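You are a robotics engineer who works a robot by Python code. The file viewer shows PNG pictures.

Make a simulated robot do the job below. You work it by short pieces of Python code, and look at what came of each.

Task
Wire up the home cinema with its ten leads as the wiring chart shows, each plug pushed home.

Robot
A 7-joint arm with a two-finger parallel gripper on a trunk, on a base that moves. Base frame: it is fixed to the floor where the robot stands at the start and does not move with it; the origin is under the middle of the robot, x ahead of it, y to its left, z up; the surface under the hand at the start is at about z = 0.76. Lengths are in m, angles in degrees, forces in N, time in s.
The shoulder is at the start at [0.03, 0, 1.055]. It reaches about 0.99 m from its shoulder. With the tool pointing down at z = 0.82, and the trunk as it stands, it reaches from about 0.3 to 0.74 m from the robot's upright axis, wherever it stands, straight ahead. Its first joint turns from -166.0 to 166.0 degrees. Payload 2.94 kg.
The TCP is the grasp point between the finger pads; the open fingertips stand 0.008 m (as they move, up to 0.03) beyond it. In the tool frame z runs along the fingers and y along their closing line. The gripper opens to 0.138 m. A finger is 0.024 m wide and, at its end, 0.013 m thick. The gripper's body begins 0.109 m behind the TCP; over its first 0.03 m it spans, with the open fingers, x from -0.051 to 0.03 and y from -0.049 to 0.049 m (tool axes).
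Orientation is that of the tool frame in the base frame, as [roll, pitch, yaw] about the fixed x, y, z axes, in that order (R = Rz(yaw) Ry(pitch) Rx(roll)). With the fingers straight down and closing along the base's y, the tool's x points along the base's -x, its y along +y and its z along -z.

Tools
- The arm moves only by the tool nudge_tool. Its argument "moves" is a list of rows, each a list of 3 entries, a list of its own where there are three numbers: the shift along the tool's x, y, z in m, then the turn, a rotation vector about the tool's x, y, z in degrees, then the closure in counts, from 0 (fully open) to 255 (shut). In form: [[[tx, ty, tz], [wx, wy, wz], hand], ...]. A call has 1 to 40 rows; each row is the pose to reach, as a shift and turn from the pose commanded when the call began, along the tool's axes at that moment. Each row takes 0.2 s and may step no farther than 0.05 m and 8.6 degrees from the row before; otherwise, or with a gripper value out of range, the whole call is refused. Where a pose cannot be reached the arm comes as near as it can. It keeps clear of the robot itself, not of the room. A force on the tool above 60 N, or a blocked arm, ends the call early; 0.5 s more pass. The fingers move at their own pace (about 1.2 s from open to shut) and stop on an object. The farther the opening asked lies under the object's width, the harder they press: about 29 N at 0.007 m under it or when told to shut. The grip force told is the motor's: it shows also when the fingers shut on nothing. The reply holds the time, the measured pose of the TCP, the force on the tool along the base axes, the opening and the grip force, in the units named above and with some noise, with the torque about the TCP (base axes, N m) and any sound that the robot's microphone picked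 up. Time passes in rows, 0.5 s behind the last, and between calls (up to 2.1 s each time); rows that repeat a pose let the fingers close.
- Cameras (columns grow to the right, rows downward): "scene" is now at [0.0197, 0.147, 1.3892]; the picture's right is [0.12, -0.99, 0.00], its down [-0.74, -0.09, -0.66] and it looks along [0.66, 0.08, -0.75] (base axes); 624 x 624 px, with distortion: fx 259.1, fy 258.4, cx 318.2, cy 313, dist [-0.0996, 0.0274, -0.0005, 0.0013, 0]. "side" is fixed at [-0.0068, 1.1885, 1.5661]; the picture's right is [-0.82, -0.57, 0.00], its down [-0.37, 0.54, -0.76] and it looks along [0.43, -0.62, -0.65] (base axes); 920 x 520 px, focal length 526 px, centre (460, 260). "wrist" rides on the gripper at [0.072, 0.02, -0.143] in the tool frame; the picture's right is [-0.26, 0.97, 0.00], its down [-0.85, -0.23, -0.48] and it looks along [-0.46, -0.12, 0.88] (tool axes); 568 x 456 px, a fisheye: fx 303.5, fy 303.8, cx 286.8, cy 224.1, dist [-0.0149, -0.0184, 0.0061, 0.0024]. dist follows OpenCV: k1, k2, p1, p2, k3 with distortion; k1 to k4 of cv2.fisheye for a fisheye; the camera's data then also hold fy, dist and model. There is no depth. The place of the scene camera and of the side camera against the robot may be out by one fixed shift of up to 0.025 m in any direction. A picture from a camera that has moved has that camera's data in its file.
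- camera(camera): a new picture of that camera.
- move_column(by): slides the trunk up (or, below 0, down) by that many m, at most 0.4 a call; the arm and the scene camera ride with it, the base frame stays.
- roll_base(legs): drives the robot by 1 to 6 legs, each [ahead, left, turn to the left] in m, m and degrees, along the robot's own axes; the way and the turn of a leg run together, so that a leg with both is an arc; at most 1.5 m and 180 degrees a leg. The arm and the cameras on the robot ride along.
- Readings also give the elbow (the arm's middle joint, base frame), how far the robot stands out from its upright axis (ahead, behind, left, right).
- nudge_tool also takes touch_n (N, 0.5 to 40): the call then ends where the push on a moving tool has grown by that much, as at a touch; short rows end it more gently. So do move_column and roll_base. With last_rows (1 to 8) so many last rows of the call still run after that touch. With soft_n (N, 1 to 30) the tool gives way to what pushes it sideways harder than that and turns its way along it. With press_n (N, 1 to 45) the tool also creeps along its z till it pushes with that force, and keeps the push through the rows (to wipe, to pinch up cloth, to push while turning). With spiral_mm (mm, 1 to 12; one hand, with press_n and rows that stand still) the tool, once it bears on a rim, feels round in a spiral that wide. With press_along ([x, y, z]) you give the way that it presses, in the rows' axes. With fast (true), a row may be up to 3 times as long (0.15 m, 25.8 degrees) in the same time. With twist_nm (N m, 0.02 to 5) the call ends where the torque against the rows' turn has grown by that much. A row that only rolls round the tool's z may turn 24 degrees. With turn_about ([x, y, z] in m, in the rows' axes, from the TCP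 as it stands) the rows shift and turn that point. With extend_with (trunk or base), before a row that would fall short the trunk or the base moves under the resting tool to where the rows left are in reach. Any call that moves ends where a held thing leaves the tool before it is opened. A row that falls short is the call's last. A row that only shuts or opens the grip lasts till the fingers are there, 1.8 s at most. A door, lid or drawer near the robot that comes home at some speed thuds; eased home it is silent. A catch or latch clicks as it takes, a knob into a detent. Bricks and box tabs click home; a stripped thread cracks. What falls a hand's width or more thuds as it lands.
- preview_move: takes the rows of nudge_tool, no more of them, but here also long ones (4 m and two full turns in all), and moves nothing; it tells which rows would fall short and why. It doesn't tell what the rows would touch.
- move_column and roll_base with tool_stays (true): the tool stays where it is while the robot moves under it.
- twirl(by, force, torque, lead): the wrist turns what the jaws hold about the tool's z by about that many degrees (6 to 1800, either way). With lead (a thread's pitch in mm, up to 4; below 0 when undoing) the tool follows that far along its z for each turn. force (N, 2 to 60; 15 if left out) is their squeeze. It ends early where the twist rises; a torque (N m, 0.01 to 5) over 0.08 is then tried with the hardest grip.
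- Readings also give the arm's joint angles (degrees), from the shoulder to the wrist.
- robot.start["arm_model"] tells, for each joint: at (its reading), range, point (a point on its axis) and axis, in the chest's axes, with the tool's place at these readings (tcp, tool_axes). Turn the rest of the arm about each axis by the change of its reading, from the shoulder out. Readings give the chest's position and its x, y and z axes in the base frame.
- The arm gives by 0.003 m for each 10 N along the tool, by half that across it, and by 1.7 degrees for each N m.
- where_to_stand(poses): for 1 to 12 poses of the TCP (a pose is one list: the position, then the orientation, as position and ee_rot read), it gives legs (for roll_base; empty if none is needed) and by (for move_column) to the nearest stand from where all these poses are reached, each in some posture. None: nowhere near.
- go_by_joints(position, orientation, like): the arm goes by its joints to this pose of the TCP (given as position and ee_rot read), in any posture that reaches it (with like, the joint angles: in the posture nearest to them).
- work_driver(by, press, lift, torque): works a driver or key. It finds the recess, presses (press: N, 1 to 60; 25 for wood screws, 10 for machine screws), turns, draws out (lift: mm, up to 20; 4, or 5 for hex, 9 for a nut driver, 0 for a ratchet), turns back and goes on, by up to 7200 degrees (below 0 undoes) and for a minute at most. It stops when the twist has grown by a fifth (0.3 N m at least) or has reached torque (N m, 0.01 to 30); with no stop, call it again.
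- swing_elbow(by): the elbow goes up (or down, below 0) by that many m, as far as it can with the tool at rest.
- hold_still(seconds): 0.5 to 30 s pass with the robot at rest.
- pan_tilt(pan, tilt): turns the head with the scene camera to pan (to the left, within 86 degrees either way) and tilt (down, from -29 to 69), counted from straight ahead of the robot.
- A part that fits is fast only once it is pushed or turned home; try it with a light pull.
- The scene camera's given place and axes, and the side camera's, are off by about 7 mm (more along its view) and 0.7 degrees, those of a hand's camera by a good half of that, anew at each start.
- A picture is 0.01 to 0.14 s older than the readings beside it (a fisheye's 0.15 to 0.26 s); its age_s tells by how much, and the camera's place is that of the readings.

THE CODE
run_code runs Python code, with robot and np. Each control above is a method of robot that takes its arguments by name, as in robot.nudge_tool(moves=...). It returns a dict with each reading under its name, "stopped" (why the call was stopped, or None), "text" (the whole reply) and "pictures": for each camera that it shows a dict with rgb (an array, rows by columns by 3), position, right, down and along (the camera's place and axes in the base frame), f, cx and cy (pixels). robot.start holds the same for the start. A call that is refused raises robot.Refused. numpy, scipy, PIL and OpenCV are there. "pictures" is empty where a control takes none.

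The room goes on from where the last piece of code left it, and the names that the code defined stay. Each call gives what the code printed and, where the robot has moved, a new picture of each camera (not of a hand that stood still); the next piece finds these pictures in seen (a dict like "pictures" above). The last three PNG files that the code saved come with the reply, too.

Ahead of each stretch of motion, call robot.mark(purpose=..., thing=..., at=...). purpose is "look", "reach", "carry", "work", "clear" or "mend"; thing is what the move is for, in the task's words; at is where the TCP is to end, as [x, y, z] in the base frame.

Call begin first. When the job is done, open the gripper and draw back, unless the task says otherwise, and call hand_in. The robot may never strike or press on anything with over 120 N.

Request:
begin()

```text
The code runs in /workdir/runs/start0.
clock: 0.0
position: [0.43, 0.1864, 1.0678]
ee_rot: [180.0, 0.0, 179.9]
force: [0.3, -0.3, -0.8]
torque: [0.01, -0.02, 0.0]
opening: 0.138
grip_force: 0.1
joint angles: [-17.8, 10.0, 8.2, 96.0, -1.5, 74.1, 26.3]
elbow: [0.1208, 0.0347, 1.4024]
trunk travel left (down, up): [-0.275, 0.179]
robot x, y, heading: [-0.0006, -0.0012, -0.2]
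stands out: [0.481, 0.283, 0.283, 0.283]
chest position: [-0.0002, -0.0002, 1.0555]
chest axes: [[1.0, 0.0, 0.0], [0.0, 1.0, 0.0], [0.0, 0.0, 1.0]]
head pan, tilt: [6.9, 48.4]
at 0 s; pictures: scene, wrist, side
```

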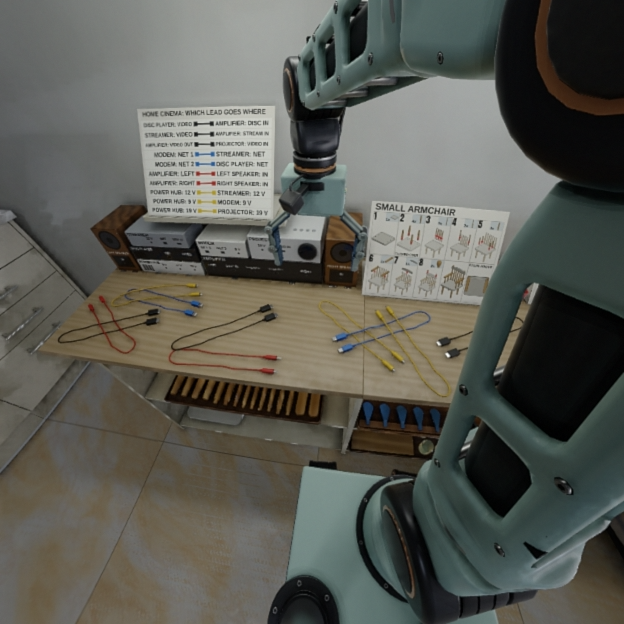

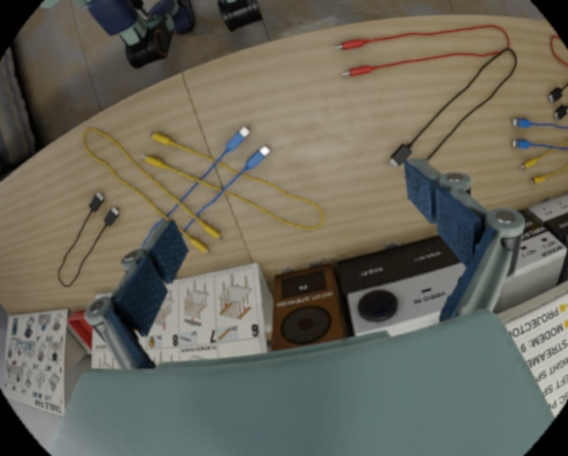

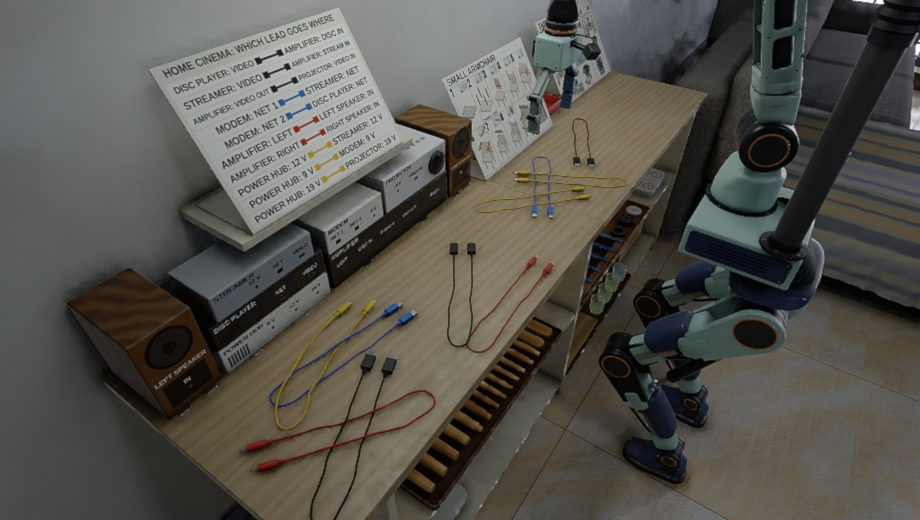

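```python
import os, json
from PIL import Image
import cv2
print(os.getcwd())
s=robot.start
for k,v in s.items():
    if k=='pictures':
        for c,p in v.items():
            print(c,{kk:(vv if kk!='rgb' else vv.shape) for kk,vv in p.items()})
    else: print(k,':',v)
print([m for m in dir(robot) if not m.startswith('_')])
P=s['pictures']
def crop(img,box,scale,name):
    x0,y0,x1,y1=box
    im=cv2.resize(img[y0:y1,x0:x1],None,fx=scale,fy=scale,interpolation=cv2.INTER_CUBIC)
    Image.fromarray(im).save(name)
crop(P['scene']['rgb'],(80,90,400,300),4,'a.png')
crop(P['side']['rgb'],(60,90,500,430),3,'b.png')
```

```text
/workdir/runs/start0
stopped : None
text : clock: 0.0
position: [0.43, 0.1864, 1.0678]
ee_rot: [180.0, 0.0, 179.9]
force: [0.3, -0.3, -0.8]
torque: [0.01, -0.02, 0.0]
opening: 0.138
grip_force: 0.1
joint angles: [-17.8, 10.0, 8.2, 96.0, -1.5, 74.1, 26.3]
elbow: [0.1208, 0.0347, 1.4024]
trunk travel left (down, up): [-0.275, 0.179]
robot x, y, heading: [-0.0006, -0.0012, -0.2]
stands out: [0.481, 0.283, 0.283, 0.283]
chest position: [-0.0002, -0.0002, 1.0555]
chest axes: [[1.0, 0.0, 0.0], [0.0, 1.0, 0.0], [0.0, 0.0, 1.0]]
head pan, tilt: [6.9, 48.4]
clock : 0.0
position : [0.43, 0.1864, 1.0678]
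ee_rot : [180.0, 0.0, 179.9]
force : [0.3, -0.3, -0.8]
torque : [0.01, -0.02, 0.0]
opening : 0.138
grip_force : 0.1
joint angles : [-17.8, 10.0, 8.2, 96.0, -1.5, 74.1, 26.3]
elbow : [0.1208, 0.0347, 1.4024]
trunk travel left (down, up) : [-0.275, 0.179]
robot x, y, heading : [-0.0006, -0.0012, -0.2]
stands out : [0.481, 0.283, 0.283, 0.283]
chest position : [-0.0002, -0.0002, 1.0555]
chest axes : [[1.0, 0.0, 0.0], [0.0, 1.0, 0.0], [0.0, 0.0, 1.0]]
head pan, tilt : [6.9, 48.4]
scene {'position': array([0.0197, 0.147 , 1.3892]), 'right': array([ 0.1195, -0.9928,  0.    ]), 'down': array([-0.7427, -0.0894, -0.6636]), 'along': array([ 0.6589,  0.0793, -0.7481]), 'f': 259.1, 'cx': 318.2, 'cy': 313.0, 'fy': 258.4, 'dist': array([-0.0996,  0.0274, -0.0005,  0.0013,  0.    ]), 'model': 'radial', 'age_s': 0.034, 'rgb': (624, 624, 3)}
wrist {'position': array([0.3577, 0.2063, 1.2111]), 'right': array([0.2623, 0.965 , 0.0015]), 'down': array([ 0.8487, -0.2314,  0.4755]), 'along': array([ 0.4591, -0.1234, -0.8798]), 'f': 303.5, 'cx': 286.8, 'cy': 224.1, 'fy': 303.8, 'dist': array([-0.0149, -0.0184,  0.0061,  0.0024]), 'model': 'fisheye', 'age_s': 0.237, 'rgb': (456, 568, 3)}
side {'position': array([-0.0068,  1.1885,  1.5661]), 'right': array([-0.821 , -0.5709,  0.    ]), 'down': array([-0.3726,  0.5358, -0.7577]), 'along': array([ 0.4326, -0.6221, -0.6526]), 'f': 525.9, 'cx': 460.0, 'cy': 260.0, 'age_s': 0.022, 'rgb': (520, 920, 3)}
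arm_model : {'at': [-17.83, 10.03, 8.19, 95.97, -1.48, 74.1, 26.31], 'range': [[-164.0, 164.0], [-84.0, 118.0], [-147.0, 147.0], [2.0, 147.0], [-164.0, 164.0], [-115.0, 115.0], [-172.0, 172.0]], 'point': [[0.03, 0.0, -0.14], [0.03, 0.0, 0.0], [0.0479, 0.0058, 0.1063], [0.12, 0.0341, 0.3486], [0.2253, 0.0852, 0.3508], [0.4305, 0.1866, 0.2856], [0.4305, 0.1866, 0.2156]], 'axis': [[0.0, 0.0, -1.0], [-0.3062, 0.952, 0.0], [0.1658, 0.0533, 0.9847], [-0.4367, 0.8993, 0.0248], [0.8622, 0.4262, -0.2739], [-0.4432, 0.8964, 0.0], [0.0001, 0.0, -1.0]], 'slides': [False, False, False, False, False, False, False], 'tcp': [0.4305, 0.1866, 0.0136], 'tool_axes': [[-1.0, 0.0, -0.0001], [0.0, 1.0, 0.0], [0.0001, 0.0, -1.0]]}
['Refused', 'start']
at 0 s; pictures: a.png, b.png
```

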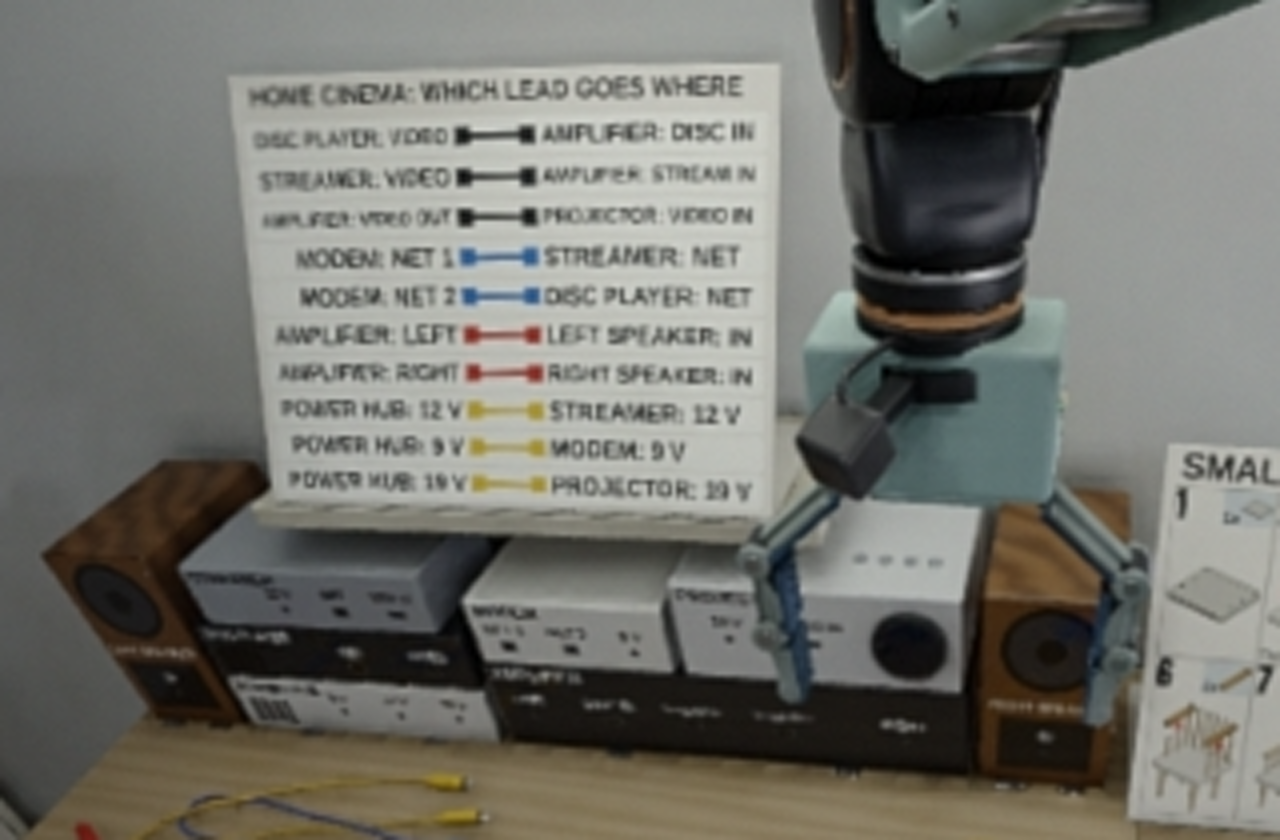

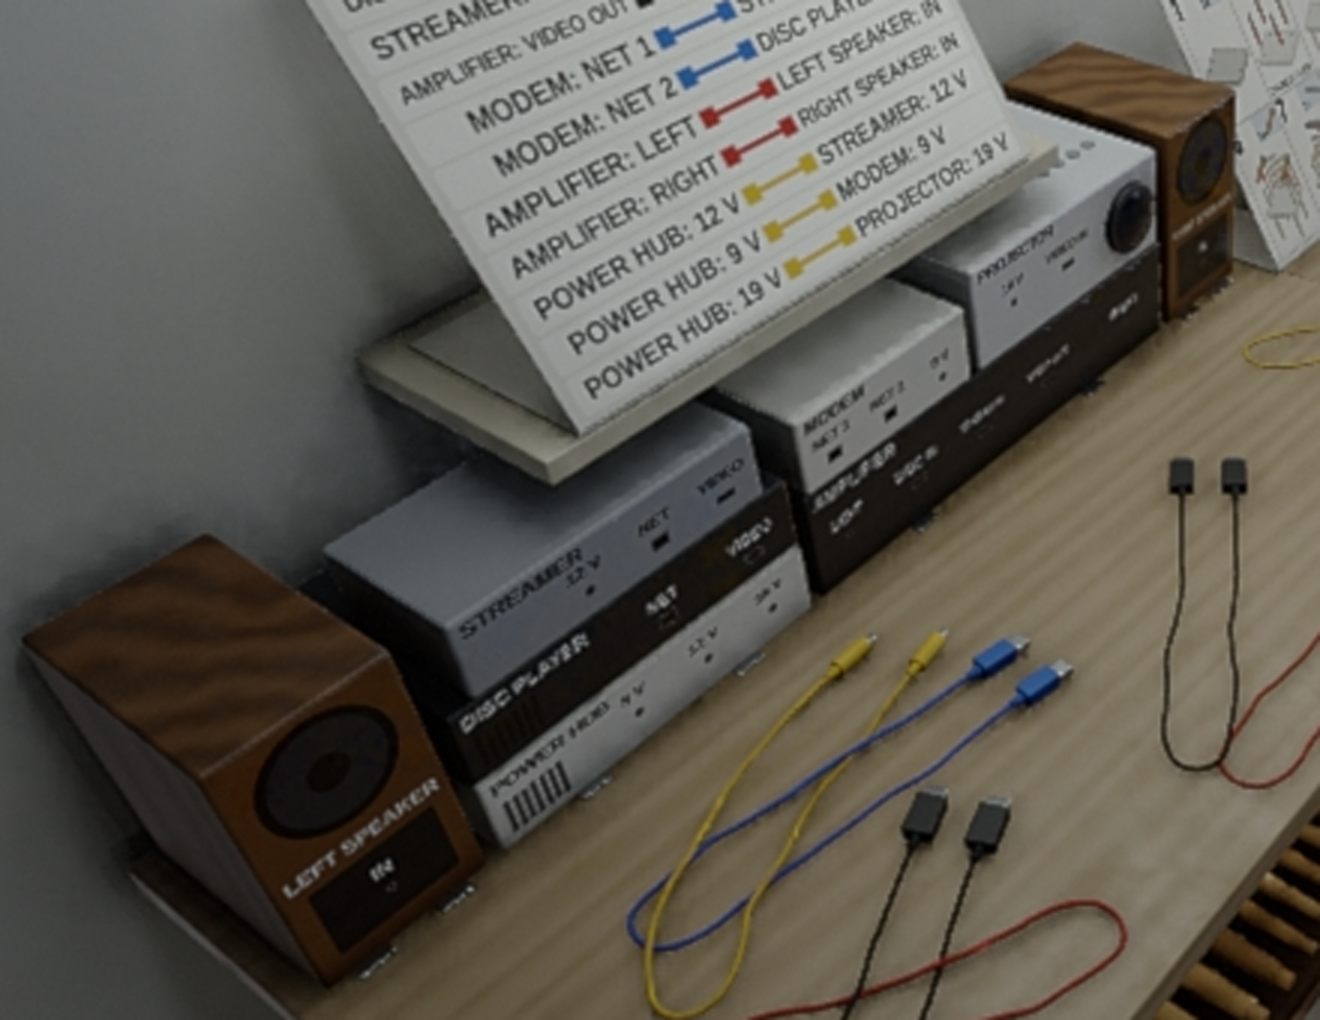

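```python
import time
lib='''
import numpy as np, cv2
from PIL import Image, ImageDraw
from scipy.spatial.transform import Rotation as Rot
def camR(p):
    R=np.array([p['right'],p['down'],p['along']],float).T
    u,s,vt=np.linalg.svd(R); return u@vt
def K(p): return np.array([[p['f'],0,p['cx']],[0,p.get('fy',p['f']),p['cy']],[0,0,1.]])
def proj_c(p,Xc):
    Xc=np.asarray(Xc,float)
    m=p.get('model')
    if m=='fisheye':
        r=np.hypot(Xc[...,0],Xc[...,1]); th=np.arctan2(r,Xc[...,2]); k=p['dist']
        thd=th*(1+k[0]*th**2+k[1]*th**4+k[2]*th**6+k[3]*th**8)
        s=thd/np.maximum(r,1e-12); x=Xc[...,0]*s; y=Xc[...,1]*s
    else:
        x=Xc[...,0]/Xc[...,2]; y=Xc[...,1]/Xc[...,2]
        if m=='radial':
            k1,k2,p1,p2,k3=p['dist']; r2=x*x+y*y; d=1+k1*r2+k2*r2*r2+k3*r2**3
            x,y=x*d+2*p1*x*y+p2*(r2+2*x*x), y*d+p1*(r2+2*y*y)+2*p2*x*y
    return np.stack([p['f']*x+p['cx'],p.get('fy',p['f'])*y+p['cy']],-1)
def proj(p,X):
    return proj_c(p,(np.asarray(X,float)-p['position'])@camR(p))
def ray_c(p,uv):
    uv=np.asarray(uv,float)
    x=(uv[...,0]-p['cx'])/p['f']; y=(uv[...,1]-p['cy'])/p.get('fy',p['f'])
    m=p.get('model')
    if m=='fisheye':
        thd=np.hypot(x,y); th=thd.copy(); k=p['dist']
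        for i in range(30): th=thd/(1+k[0]*th**2+k[1]*th**4+k[2]*th**6+k[3]*th**8)
        s=np.sin(th)/np.maximum(thd,1e-12); d=np.stack([x*s,y*s,np.cos(th)],-1)
    else:
        if m=='radial':
            k1,k2,p1,p2,k3=p['dist']; x0,y0=x,y
            for i in range(40):
                r2=x*x+y*y; d=1+k1*r2+k2*r2*r2+k3*r2**3
                x,y=(x0-2*p1*x*y-p2*(r2+2*x*x))/d,(y0-p1*(r2+2*y*y)-2*p2*x*y)/d
        d=np.stack([x,y,np.ones_like(x)],-1)
    return d/np.linalg.norm(d,axis=-1,keepdims=True)
def ray(p,uv): return ray_c(p,uv)@camR(p).T
def onplane(p,uv,n,d):
    r=ray(p,uv); n=np.asarray(n,float); t=(d-p['position']@n)/(r@n)
    return p['position']+r*np.asarray(t)[...,None]
def tri(obs):
    A=np.zeros((3,3)); b=np.zeros(3)
    for p,uv in obs:
        r=ray(p,uv); M=np.eye(3)-np.outer(r,r); A+=M; b+=M@p['position']
    X=np.linalg.solve(A,b)
    return X,[np.round(proj(p,X)-np.array(uv),1) for p,uv in obs]
def save(im,name): Image.fromarray(np.clip(im,0,255).astype(np.uint8)).save(name)
def zoom(img,box,scale,grid=10,gamma=1.0):
    x0,y0,x1,y1=box
    M=np.array([[scale,0,-x0*scale],[0,scale,-y0*scale]],float)
    im=cv2.warpAffine(img,M,(int((x1-x0)*scale),int((y1-y0)*scale)),flags=cv2.INTER_CUBIC)
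    if gamma!=1: im=(255*(im/255.)**gamma).astype(np.uint8)
    im=np.ascontiguousarray(im)
    if grid:
        for x in range((x0//grid+1)*grid,x1,grid):
            X=int((x-x0)*scale); cv2.line(im,(X,0),(X,8),(255,0,255),1); cv2.putText(im,str(x),(X-12,20),0,0.4,(255,0,255),1)
        for y in range((y0//grid+1)*grid,y1,grid):
            Y=int((y-y0)*scale); cv2.line(im,(0,Y),(8,Y),(255,0,255),1); cv2.putText(im,str(y),(10,Y+4),0,0.4,(255,0,255),1)
    return im
def rect(p,O,U,V,w,h,res,gamma=1.0):
    a=np.arange(int(round(w/res)))*res; b=np.arange(int(round(h/res)))*res
    X=np.asarray(O)+a[None,:,None]*np.asarray(U)+b[:,None,None]*np.asarray(V)
    Xc=(X-p['position'])@camR(p)
    uv=proj_c(p,Xc).astype(np.float32); uv[Xc[...,2]<0.01]=-10
    im=cv2.remap(p['rgb'],uv[...,0],uv[...,1],cv2.INTER_CUBIC)
    if gamma!=1: im=(255*(im/255.)**gamma).astype(np.uint8)
    return np.ascontiguousarray(im)
def top(p,z,xr,yr,res,step=0.05,gamma=1.0):
    im=rect(p,[xr[1],yr[1],z],[0,-1,0],[-1,0,0],yr[1]-yr[0],xr[1]-xr[0],res,gamma)
    if step:
        for y in np.arange(np.ceil(yr[0]/step),yr[1]/step)*step:
            c=int(round((yr[1]-y)/res)); cv2.line(im,(c,0),(c,8),(255,0,255),1); cv2.putText(im,'%.2f'%y,(c-14,20),0,0.38,(255,0,255),1)
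        for x in np.arange(np.ceil(xr[0]/step),xr[1]/step)*step:
            r=int(round((xr[1]-x)/res)); cv2.line(im,(0,r),(8,r),(255,0,255),1); cv2.putText(im,'%.2f'%x,(10,r+4),0,0.38,(255,0,255),1)
    return im
def front(p,x,yr,zr,res,step=0.05,gamma=1.0):
    im=rect(p,[x,yr[1],zr[1]],[0,-1,0],[0,0,-1],yr[1]-yr[0],zr[1]-zr[0],res,gamma)
    if step:
        for y in np.arange(np.ceil(yr[0]/step),yr[1]/step)*step:
            c=int(round((yr[1]-y)/res)); cv2.line(im,(c,0),(c,8),(255,0,255),1); cv2.putText(im,'%.2f'%y,(c-14,20),0,0.38,(255,0,255),1)
        for z in np.arange(np.ceil(zr[0]/step),zr[1]/step)*step:
            r=int(round((zr[1]-z)/res)); cv2.line(im,(0,r),(8,r),(255,0,255),1); cv2.putText(im,'%.2f'%z,(10,r+4),0,0.38,(255,0,255),1)
    return im
'''
open('lib.py','w').write(lib); exec(lib)
np.set_printoptions(precision=4,suppress=True,linewidth=150)
ims=[top(P[c],0.76,(0.3,0.85),(-0.55,1.05),0.001,step=0.1) for c in ['scene','side','wrist']]
save(ims[0],'a.png');save(ims[1],'b.png');save(ims[2],'c.png')
```

```text
at 0 s; pictures: a.png, b.png, c.png
```

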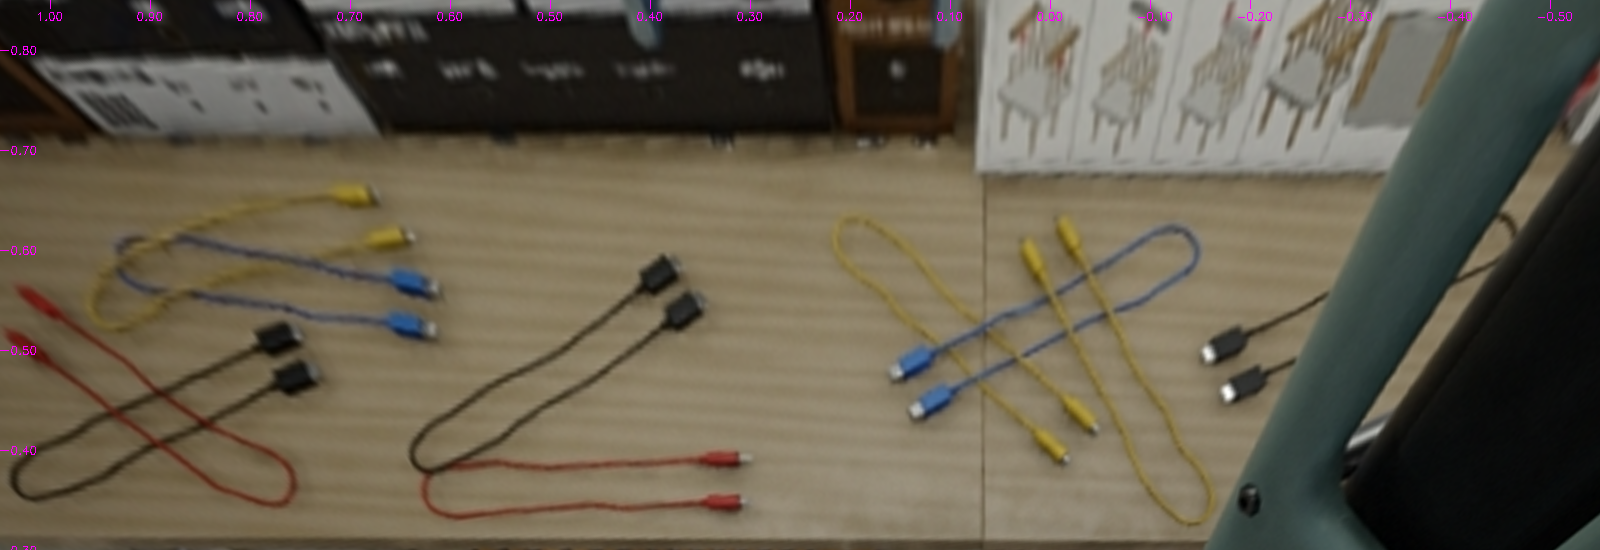

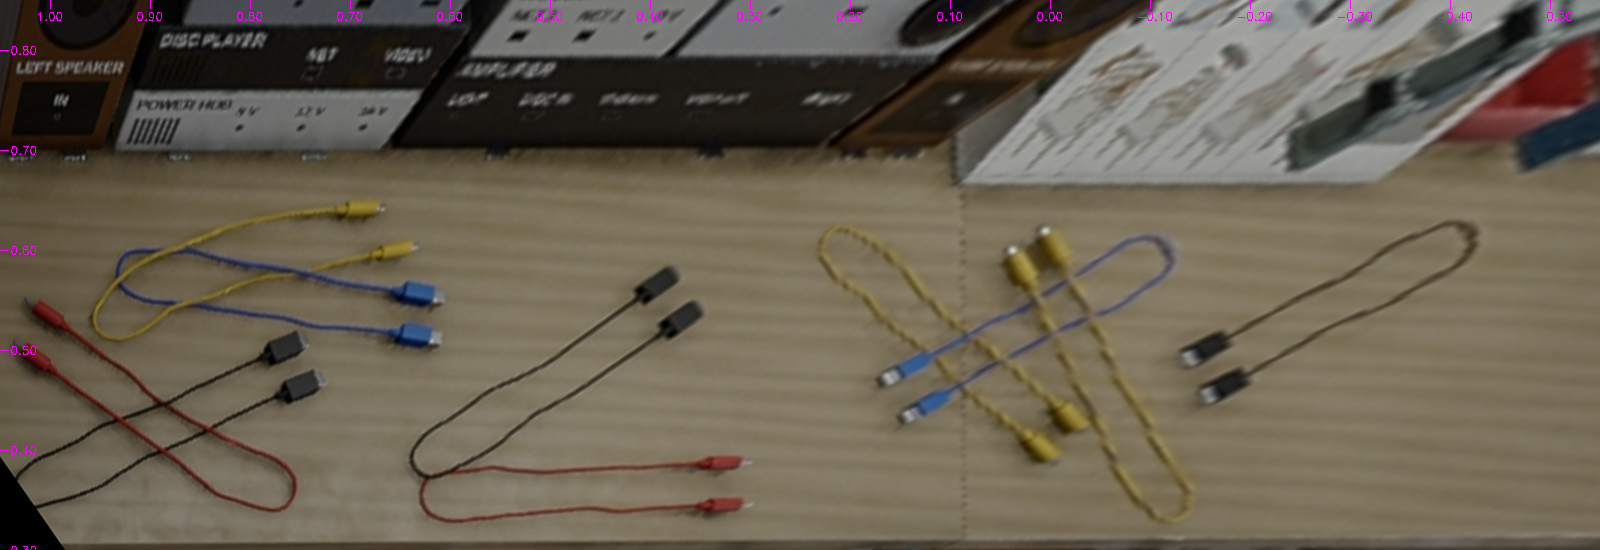

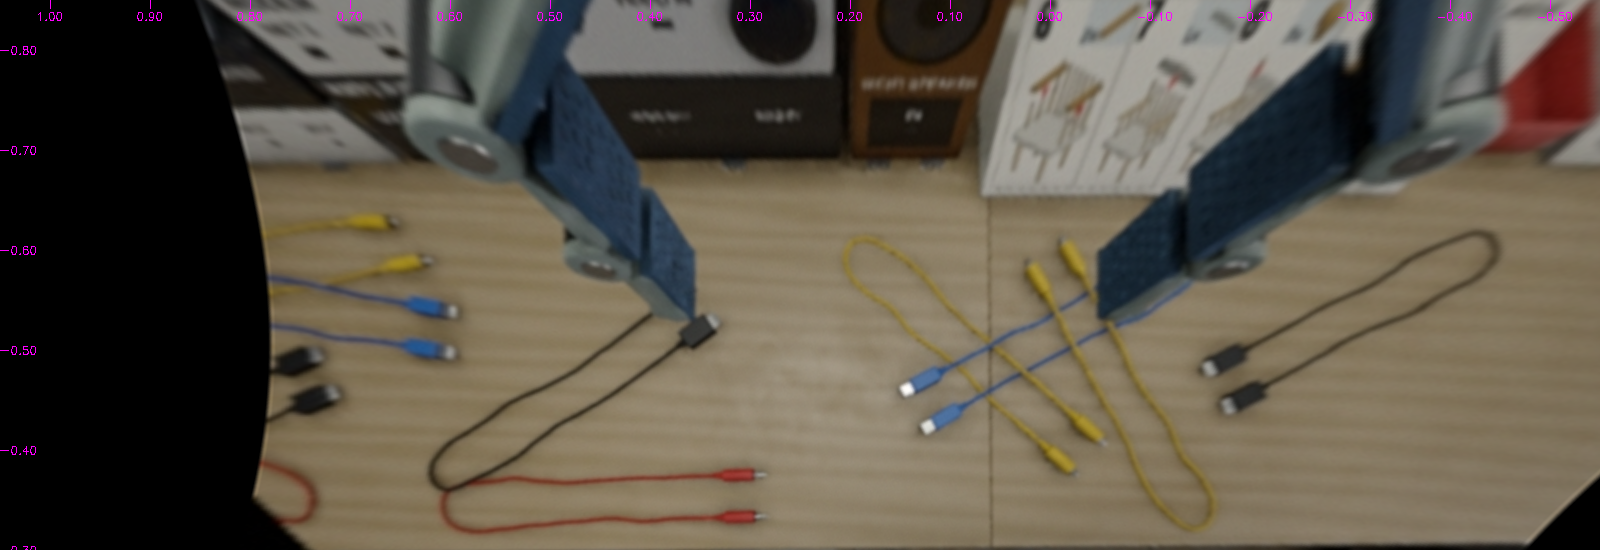

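```python
r=robot.camera(camera='side'); print(r.keys()); print(r['text'])
def grab(cam,n=8):
    ps=[robot.camera(camera=cam)['pictures'][cam] for i in range(n)]
    p=dict(ps[-1]); p['rgb']=np.clip(np.mean([q['rgb'].astype(float) for q in ps],0)+0.5,0,255).astype(np.uint8)
    for k in ['position','right','down','along']:
        p[k]=np.mean([q[k] for q in ps],0)
    p['spread']=np.std([q['position'] for q in ps],0)
    p['noise']=np.std([q['rgb'].astype(float) for q in ps],0).mean()
    return p
t=time.time()
A0={c:grab(c,8) for c in ['scene','side','wrist']}
print(time.time()-t)
for c in A0: print(c,A0[c]['position'],A0[c]['spread'],A0[c]['noise'])
save(front(A0['side'],0.70,(0.05,1.1),(0.74,1.02),0.0006,gamma=0.6),'a.png')
save(front(A0['scene'],0.715,(0.05,1.1),(0.74,1.02),0.0006,gamma=0.6),'b.png')
save(zoom(A0['side']['rgb'],(230,230,570,520),4.5,20,0.8),'c.png')
```

```text
dict_keys(['stopped', 'text', 'taken', 'pictures'])
taken
19.23755645751953
scene [0.0197 0.147  1.3892] [0. 0. 0.] 0.6967998534606531
side [-0.0068  1.1885  1.5661] [0. 0. 0.] 0.6891418550725433
wrist [0.3577 0.2063 1.2111] [0. 0. 0.] 4.664280590823709
at 0 s; pictures: a.png, b.png, c.png
```

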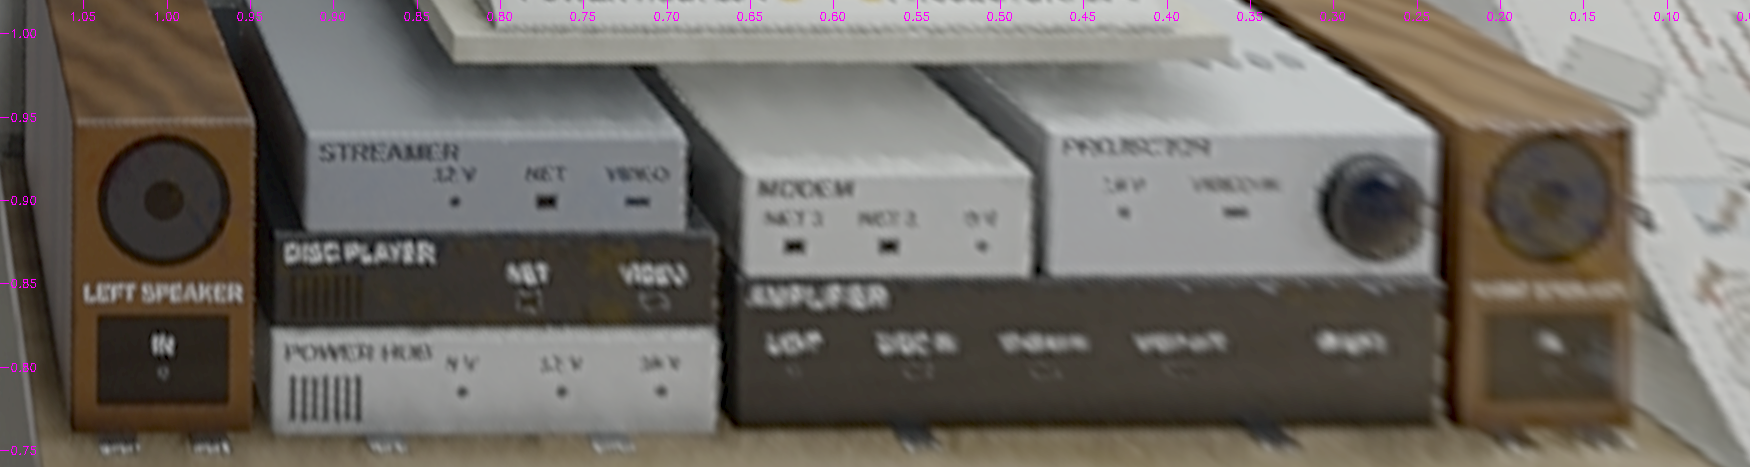

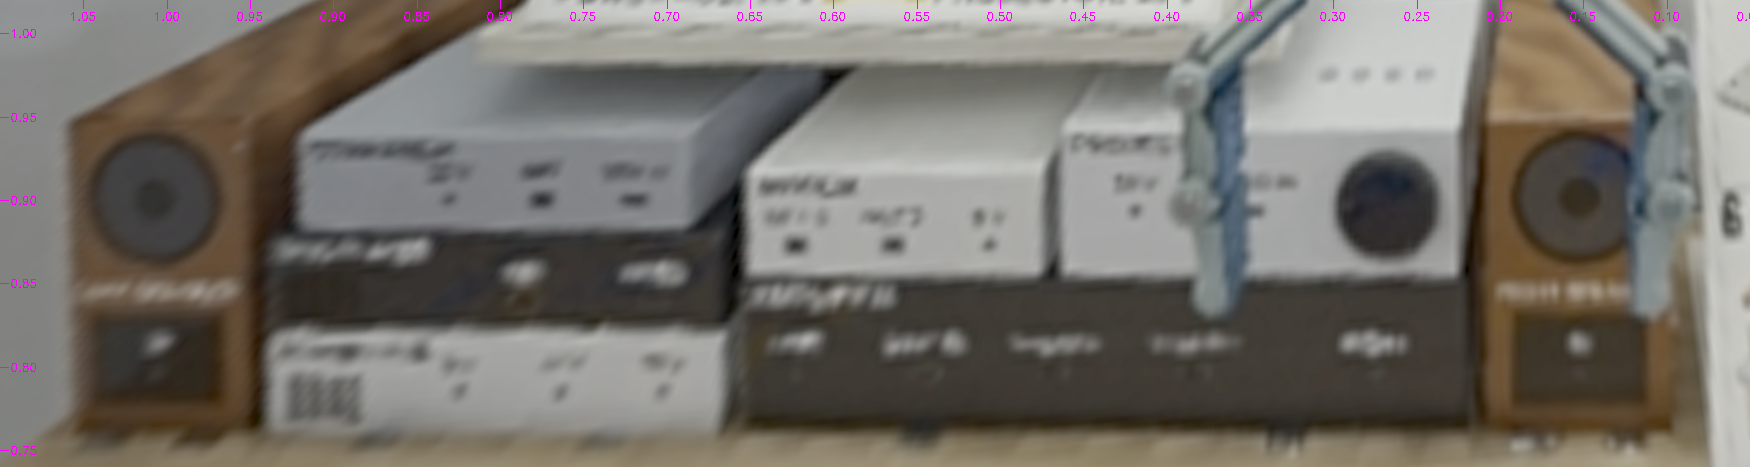

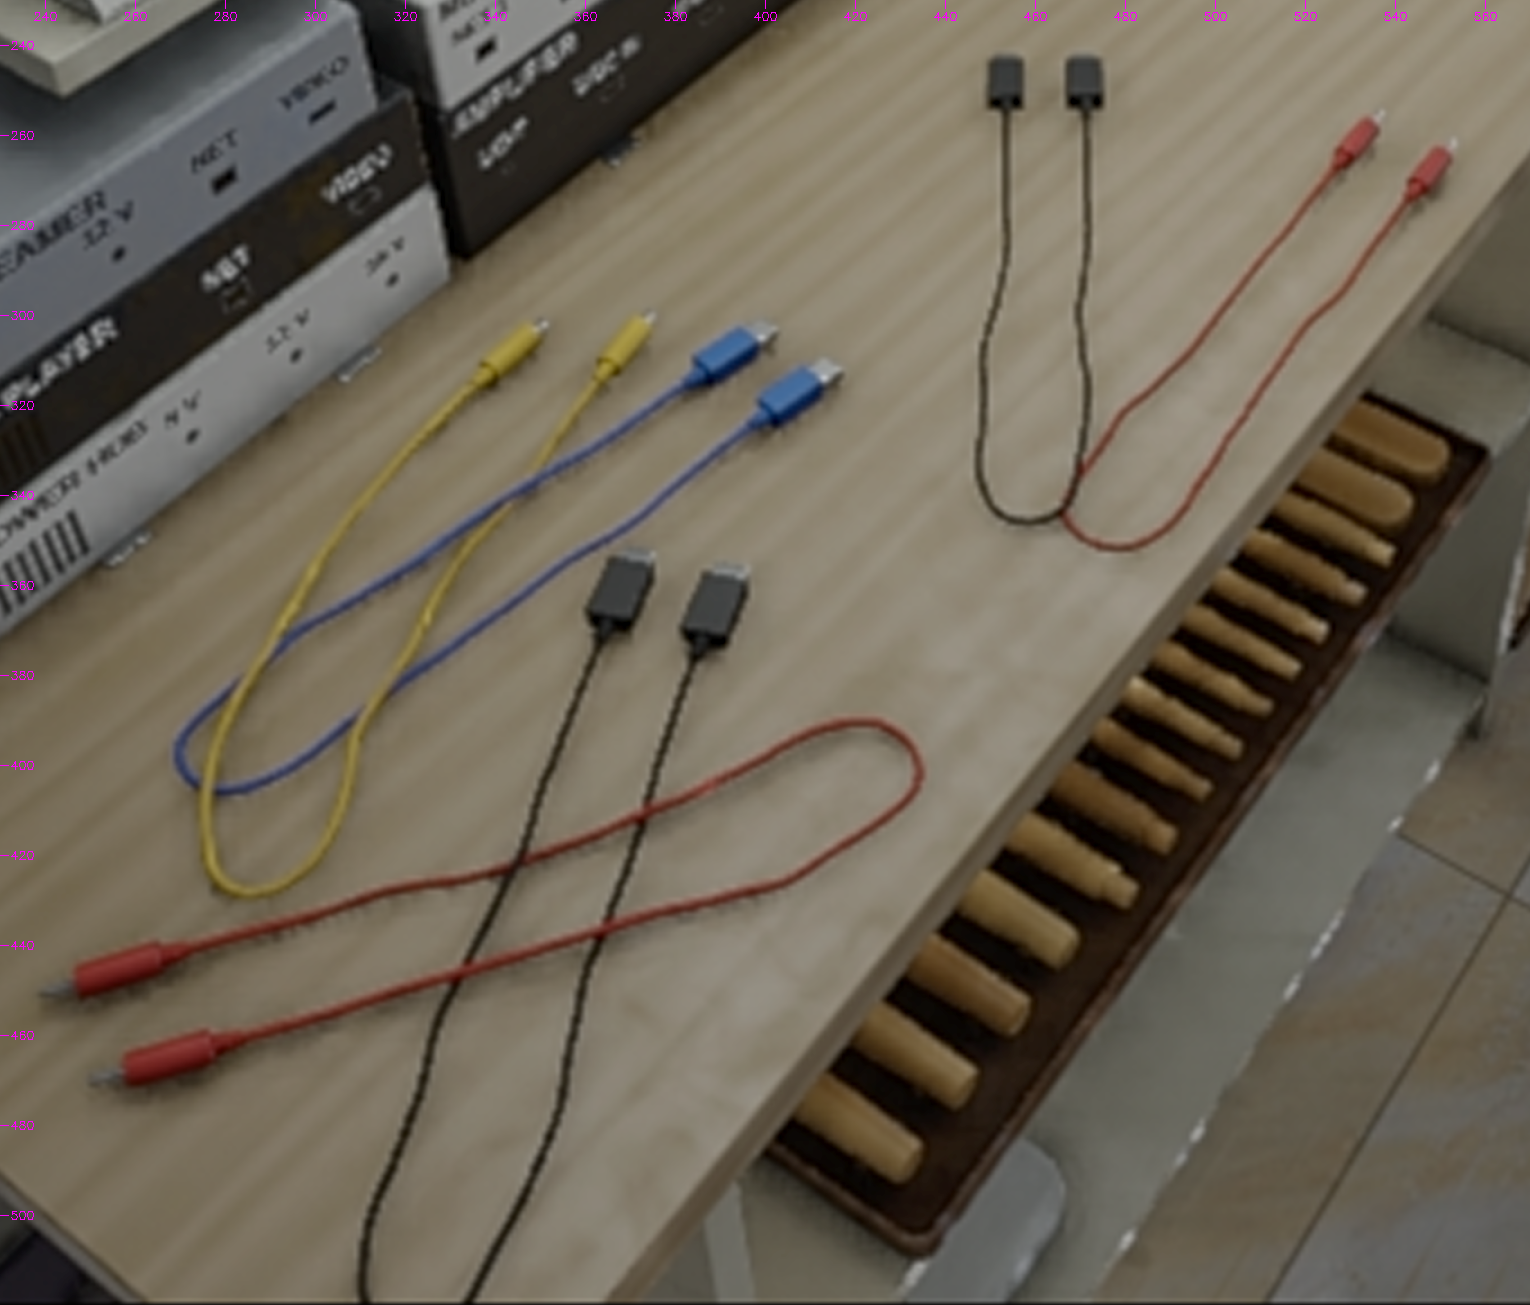

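```python
from scipy.optimize import least_squares
T={ 'R2a':[(722,459),(722,463),(737,475)],'R2b':[(724,502),(724,505),(738,517)],'K2b':[(683,312),(682,319),(698,331)],'K2a':[(658,275),(657,285),None],
'Y1a':[(352,195),(360,209),(370,222)],'Y1b':[(385,238),(393,251),(403,264)],'B1a':[(410,283),(417,294),(425,306)],'B1b':[(406,326),(415,336),(424,348)],
'K1a':[(276,338),(285,348),(298,361)],'K1b':[(293,377),(302,386),(313,400)],'B2a':[(915,363),(912,366),(927,379)],'B2b':[(933,401),(931,403),(947,417)],
'Y2a':[(1078,411),(1068,414),(1087,428)],'Y2b':[(1048,444),(1039,446),(1058,459)],'Y3a':[(1032,257),(1020,266),(1038,279)],'Y3b':[(1068,235),(1054,247),(1072,257)],
'K3a':[(1227,343),(1212,346),(1231,360)],'K3b':[(1247,382),(1230,384),(1248,397)],'R1a':[(40,304),(47,314),None],'R1b':[(29,349),(36,359),None],'card':[(977,171),(960,182),(983,194)]}
F={'S12':[(449,200),(455,202)],'SNET':[(541,200),(546,202)],'SVID':[(634,200),(637,202)],'H9':[(460,392),(462,392)],'H12':[(561,392),(562,392)],'H19':[(662,392),(661,392)],
'MN1':[(796,245),(794,246)],'MN2':[(893,245),(888,246)],'M9':[(990,245),(982,246)],'P19':[(1134,211),(1124,212)],'PVID':[(1250,211),(1236,212)],
'lsp':[(154,198),(163,201)],'rsp':[(1578,197),(1548,198)],'shl':[(480,65),(455,62)],'shr':[(1287,65),(1228,60)],'tRIGHT':[(1373,344),(1352,343)],'tIN':[(1580,344),(1550,342)],'tLEFT':[(796,343),(794,343)],'tVOUT':[(1196,344),(1180,343)]}
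cams=['scene','side','wrist']; OBS=[]
for n,l in T.items():
    for c,q in zip(cams,l):
        if q: OBS.append((n,c,proj(P[c],[0.85-q[1]*.001,1.05-q[0]*.001,0.76])))
for n,l in F.items():
    for c,q,x in zip(cams,l,[0.715,0.70]):
        OBS.append((n,c,proj(P[c],[x,1.1-q[0]*.0006,1.02-q[1]*.0006])))
for n,q in {'tRIGHT':(778,116),'tIN':(913,116),'tVOUT':(660,117),'PVID':(662,22),'MN2':(372,51),'MN1':(313,51)}.items():
    OBS.append((n,'wrist',proj(P['wrist'],[0.85-q[1]*.001,1.05-q[0]*.001,0.76])))
def adj(p,d):
    q=dict(p); R=Rot.from_rotvec(d[3:6]).as_matrix()@camR(p)
    q['position']=p['position']+d[:3]; q['right'],q['down'],q['along']=R.T; return q
names=list(T)+list(F)
X0=np.array([tri([(P[c],uv) for m,c,uv in OBS if m==n])[0] for n in names])
def res(v):
    C={c:adj(P[c],v[6*i:6*i+6]) for i,c in enumerate(cams)}
    X=dict(zip(names,v[19:].reshape(-1,3))); out=[]
    for n,c,uv in OBS: out+=list((proj(C[c],X[n])-uv)/0.5)
    for i,(a,b) in enumerate([(0.012,0.5),(0.012,0.5),(0.003,0.3)]):
        out+=list(v[6*i:6*i+3]/a)+list(v[6*i+3:6*i+6]/np.radians(b))
    for n in T: out.append((X[n][2]-v[18]-(0.0055 if n!='card' else 0))/0.001)
    return np.array(out)
sol=least_squares(res,np.r_[np.zeros(18),0.76,X0.ravel()],loss='soft_l1')
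v=sol.x; cov=np.linalg.inv(sol.jac.T@sol.jac); sd=np.sqrt(np.diag(cov))
for i,c in enumerate(cams): print(c,v[6*i:6*i+3],np.degrees(v[6*i+3:6*i+6]))
print('table',v[18],sd[18],'rms',np.sqrt(np.mean(sol.fun**2)))
M0=dict(zip(names,v[19:].reshape(-1,3)))
for n in names: print(n,M0[n])
D0={c:v[6*i:6*i+6] for i,c in enumerate(cams)}
save(zoom(A0['wrist']['rgb'],(40,100,340,300),5,20),'a.png')
save(zoom(A0['wrist']['rgb'],(300,0,568,340),4,20),'b.png')
save(zoom(A0['side']['rgb'],(460,110,640,230),8,20),'c.png')
```

```text
scene [-0.0004 -0.0198 -0.0055] [0.4067 0.7891 0.5233]
side [-0.0078 -0.0034  0.0009] [-0.2774  0.1137 -0.3318]
wrist [0.0004 0.0009 0.0003] [-0.0851 -0.0028 -0.1744]
table 0.7547183535328219 0.006339875771594874 rms 0.5830638406834656
R2a [0.3755 0.3133 0.7599]
R2b [0.3334 0.312  0.76  ]
K2b [0.5199 0.3523 0.7596]
K2a [0.554  0.3779 0.7599]
Y1a [0.6296 0.6783 0.7605]
Y1b [0.5875 0.6455 0.7606]
B1a [0.5448 0.6219 0.7609]
B1b [0.5028 0.6242 0.7609]
K1a [0.4912 0.7537 0.76  ]
K1b [0.4525 0.7371 0.7603]
B2a [0.4709 0.123  0.7603]
B2b [0.4332 0.1034 0.7604]
Y2a [ 0.4222 -0.0366  0.7604]
Y2b [ 0.3909 -0.0078  0.7602]
Y3a [0.5714 0.0112 0.7601]
Y3b [ 0.5927 -0.0232  0.7602]
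K3a [ 0.4896 -0.1812  0.7605]
K3b [ 0.4522 -0.2     0.7601]
R1a [0.5258 0.9924 0.76  ]
R1b [0.481  1.0036 0.7599]
card [0.6602 0.0646 0.7547]
S12 [0.6943 0.8134 0.8948]
SNET [0.6943 0.7583 0.8949]
SVID [0.6945 0.7028 0.8947]
H9 [0.694  0.8087 0.78  ]
H12 [0.6939 0.7481 0.7801]
H19 [0.6941 0.6878 0.7798]
MN1 [0.694  0.6076 0.8685]
MN2 [0.6877 0.5559 0.8744]
M9 [0.6955 0.4916 0.8668]
P19 [0.6951 0.4055 0.8878]
PVID [0.6959 0.3362 0.8873]
lsp [0.6939 0.9904 0.896 ]
rsp [0.6971 0.1429 0.8943]
shl [0.7084 0.8066 0.9678]
shr [0.7147 0.3191 0.9635]
tRIGHT [0.6956 0.2645 0.8072]
tIN [0.6953 0.1433 0.8076]
tLEFT [0.694  0.6072 0.8095]
tVOUT [0.6952 0.3701 0.8073]
at 0 s; pictures: a.png, b.png, c.png
```

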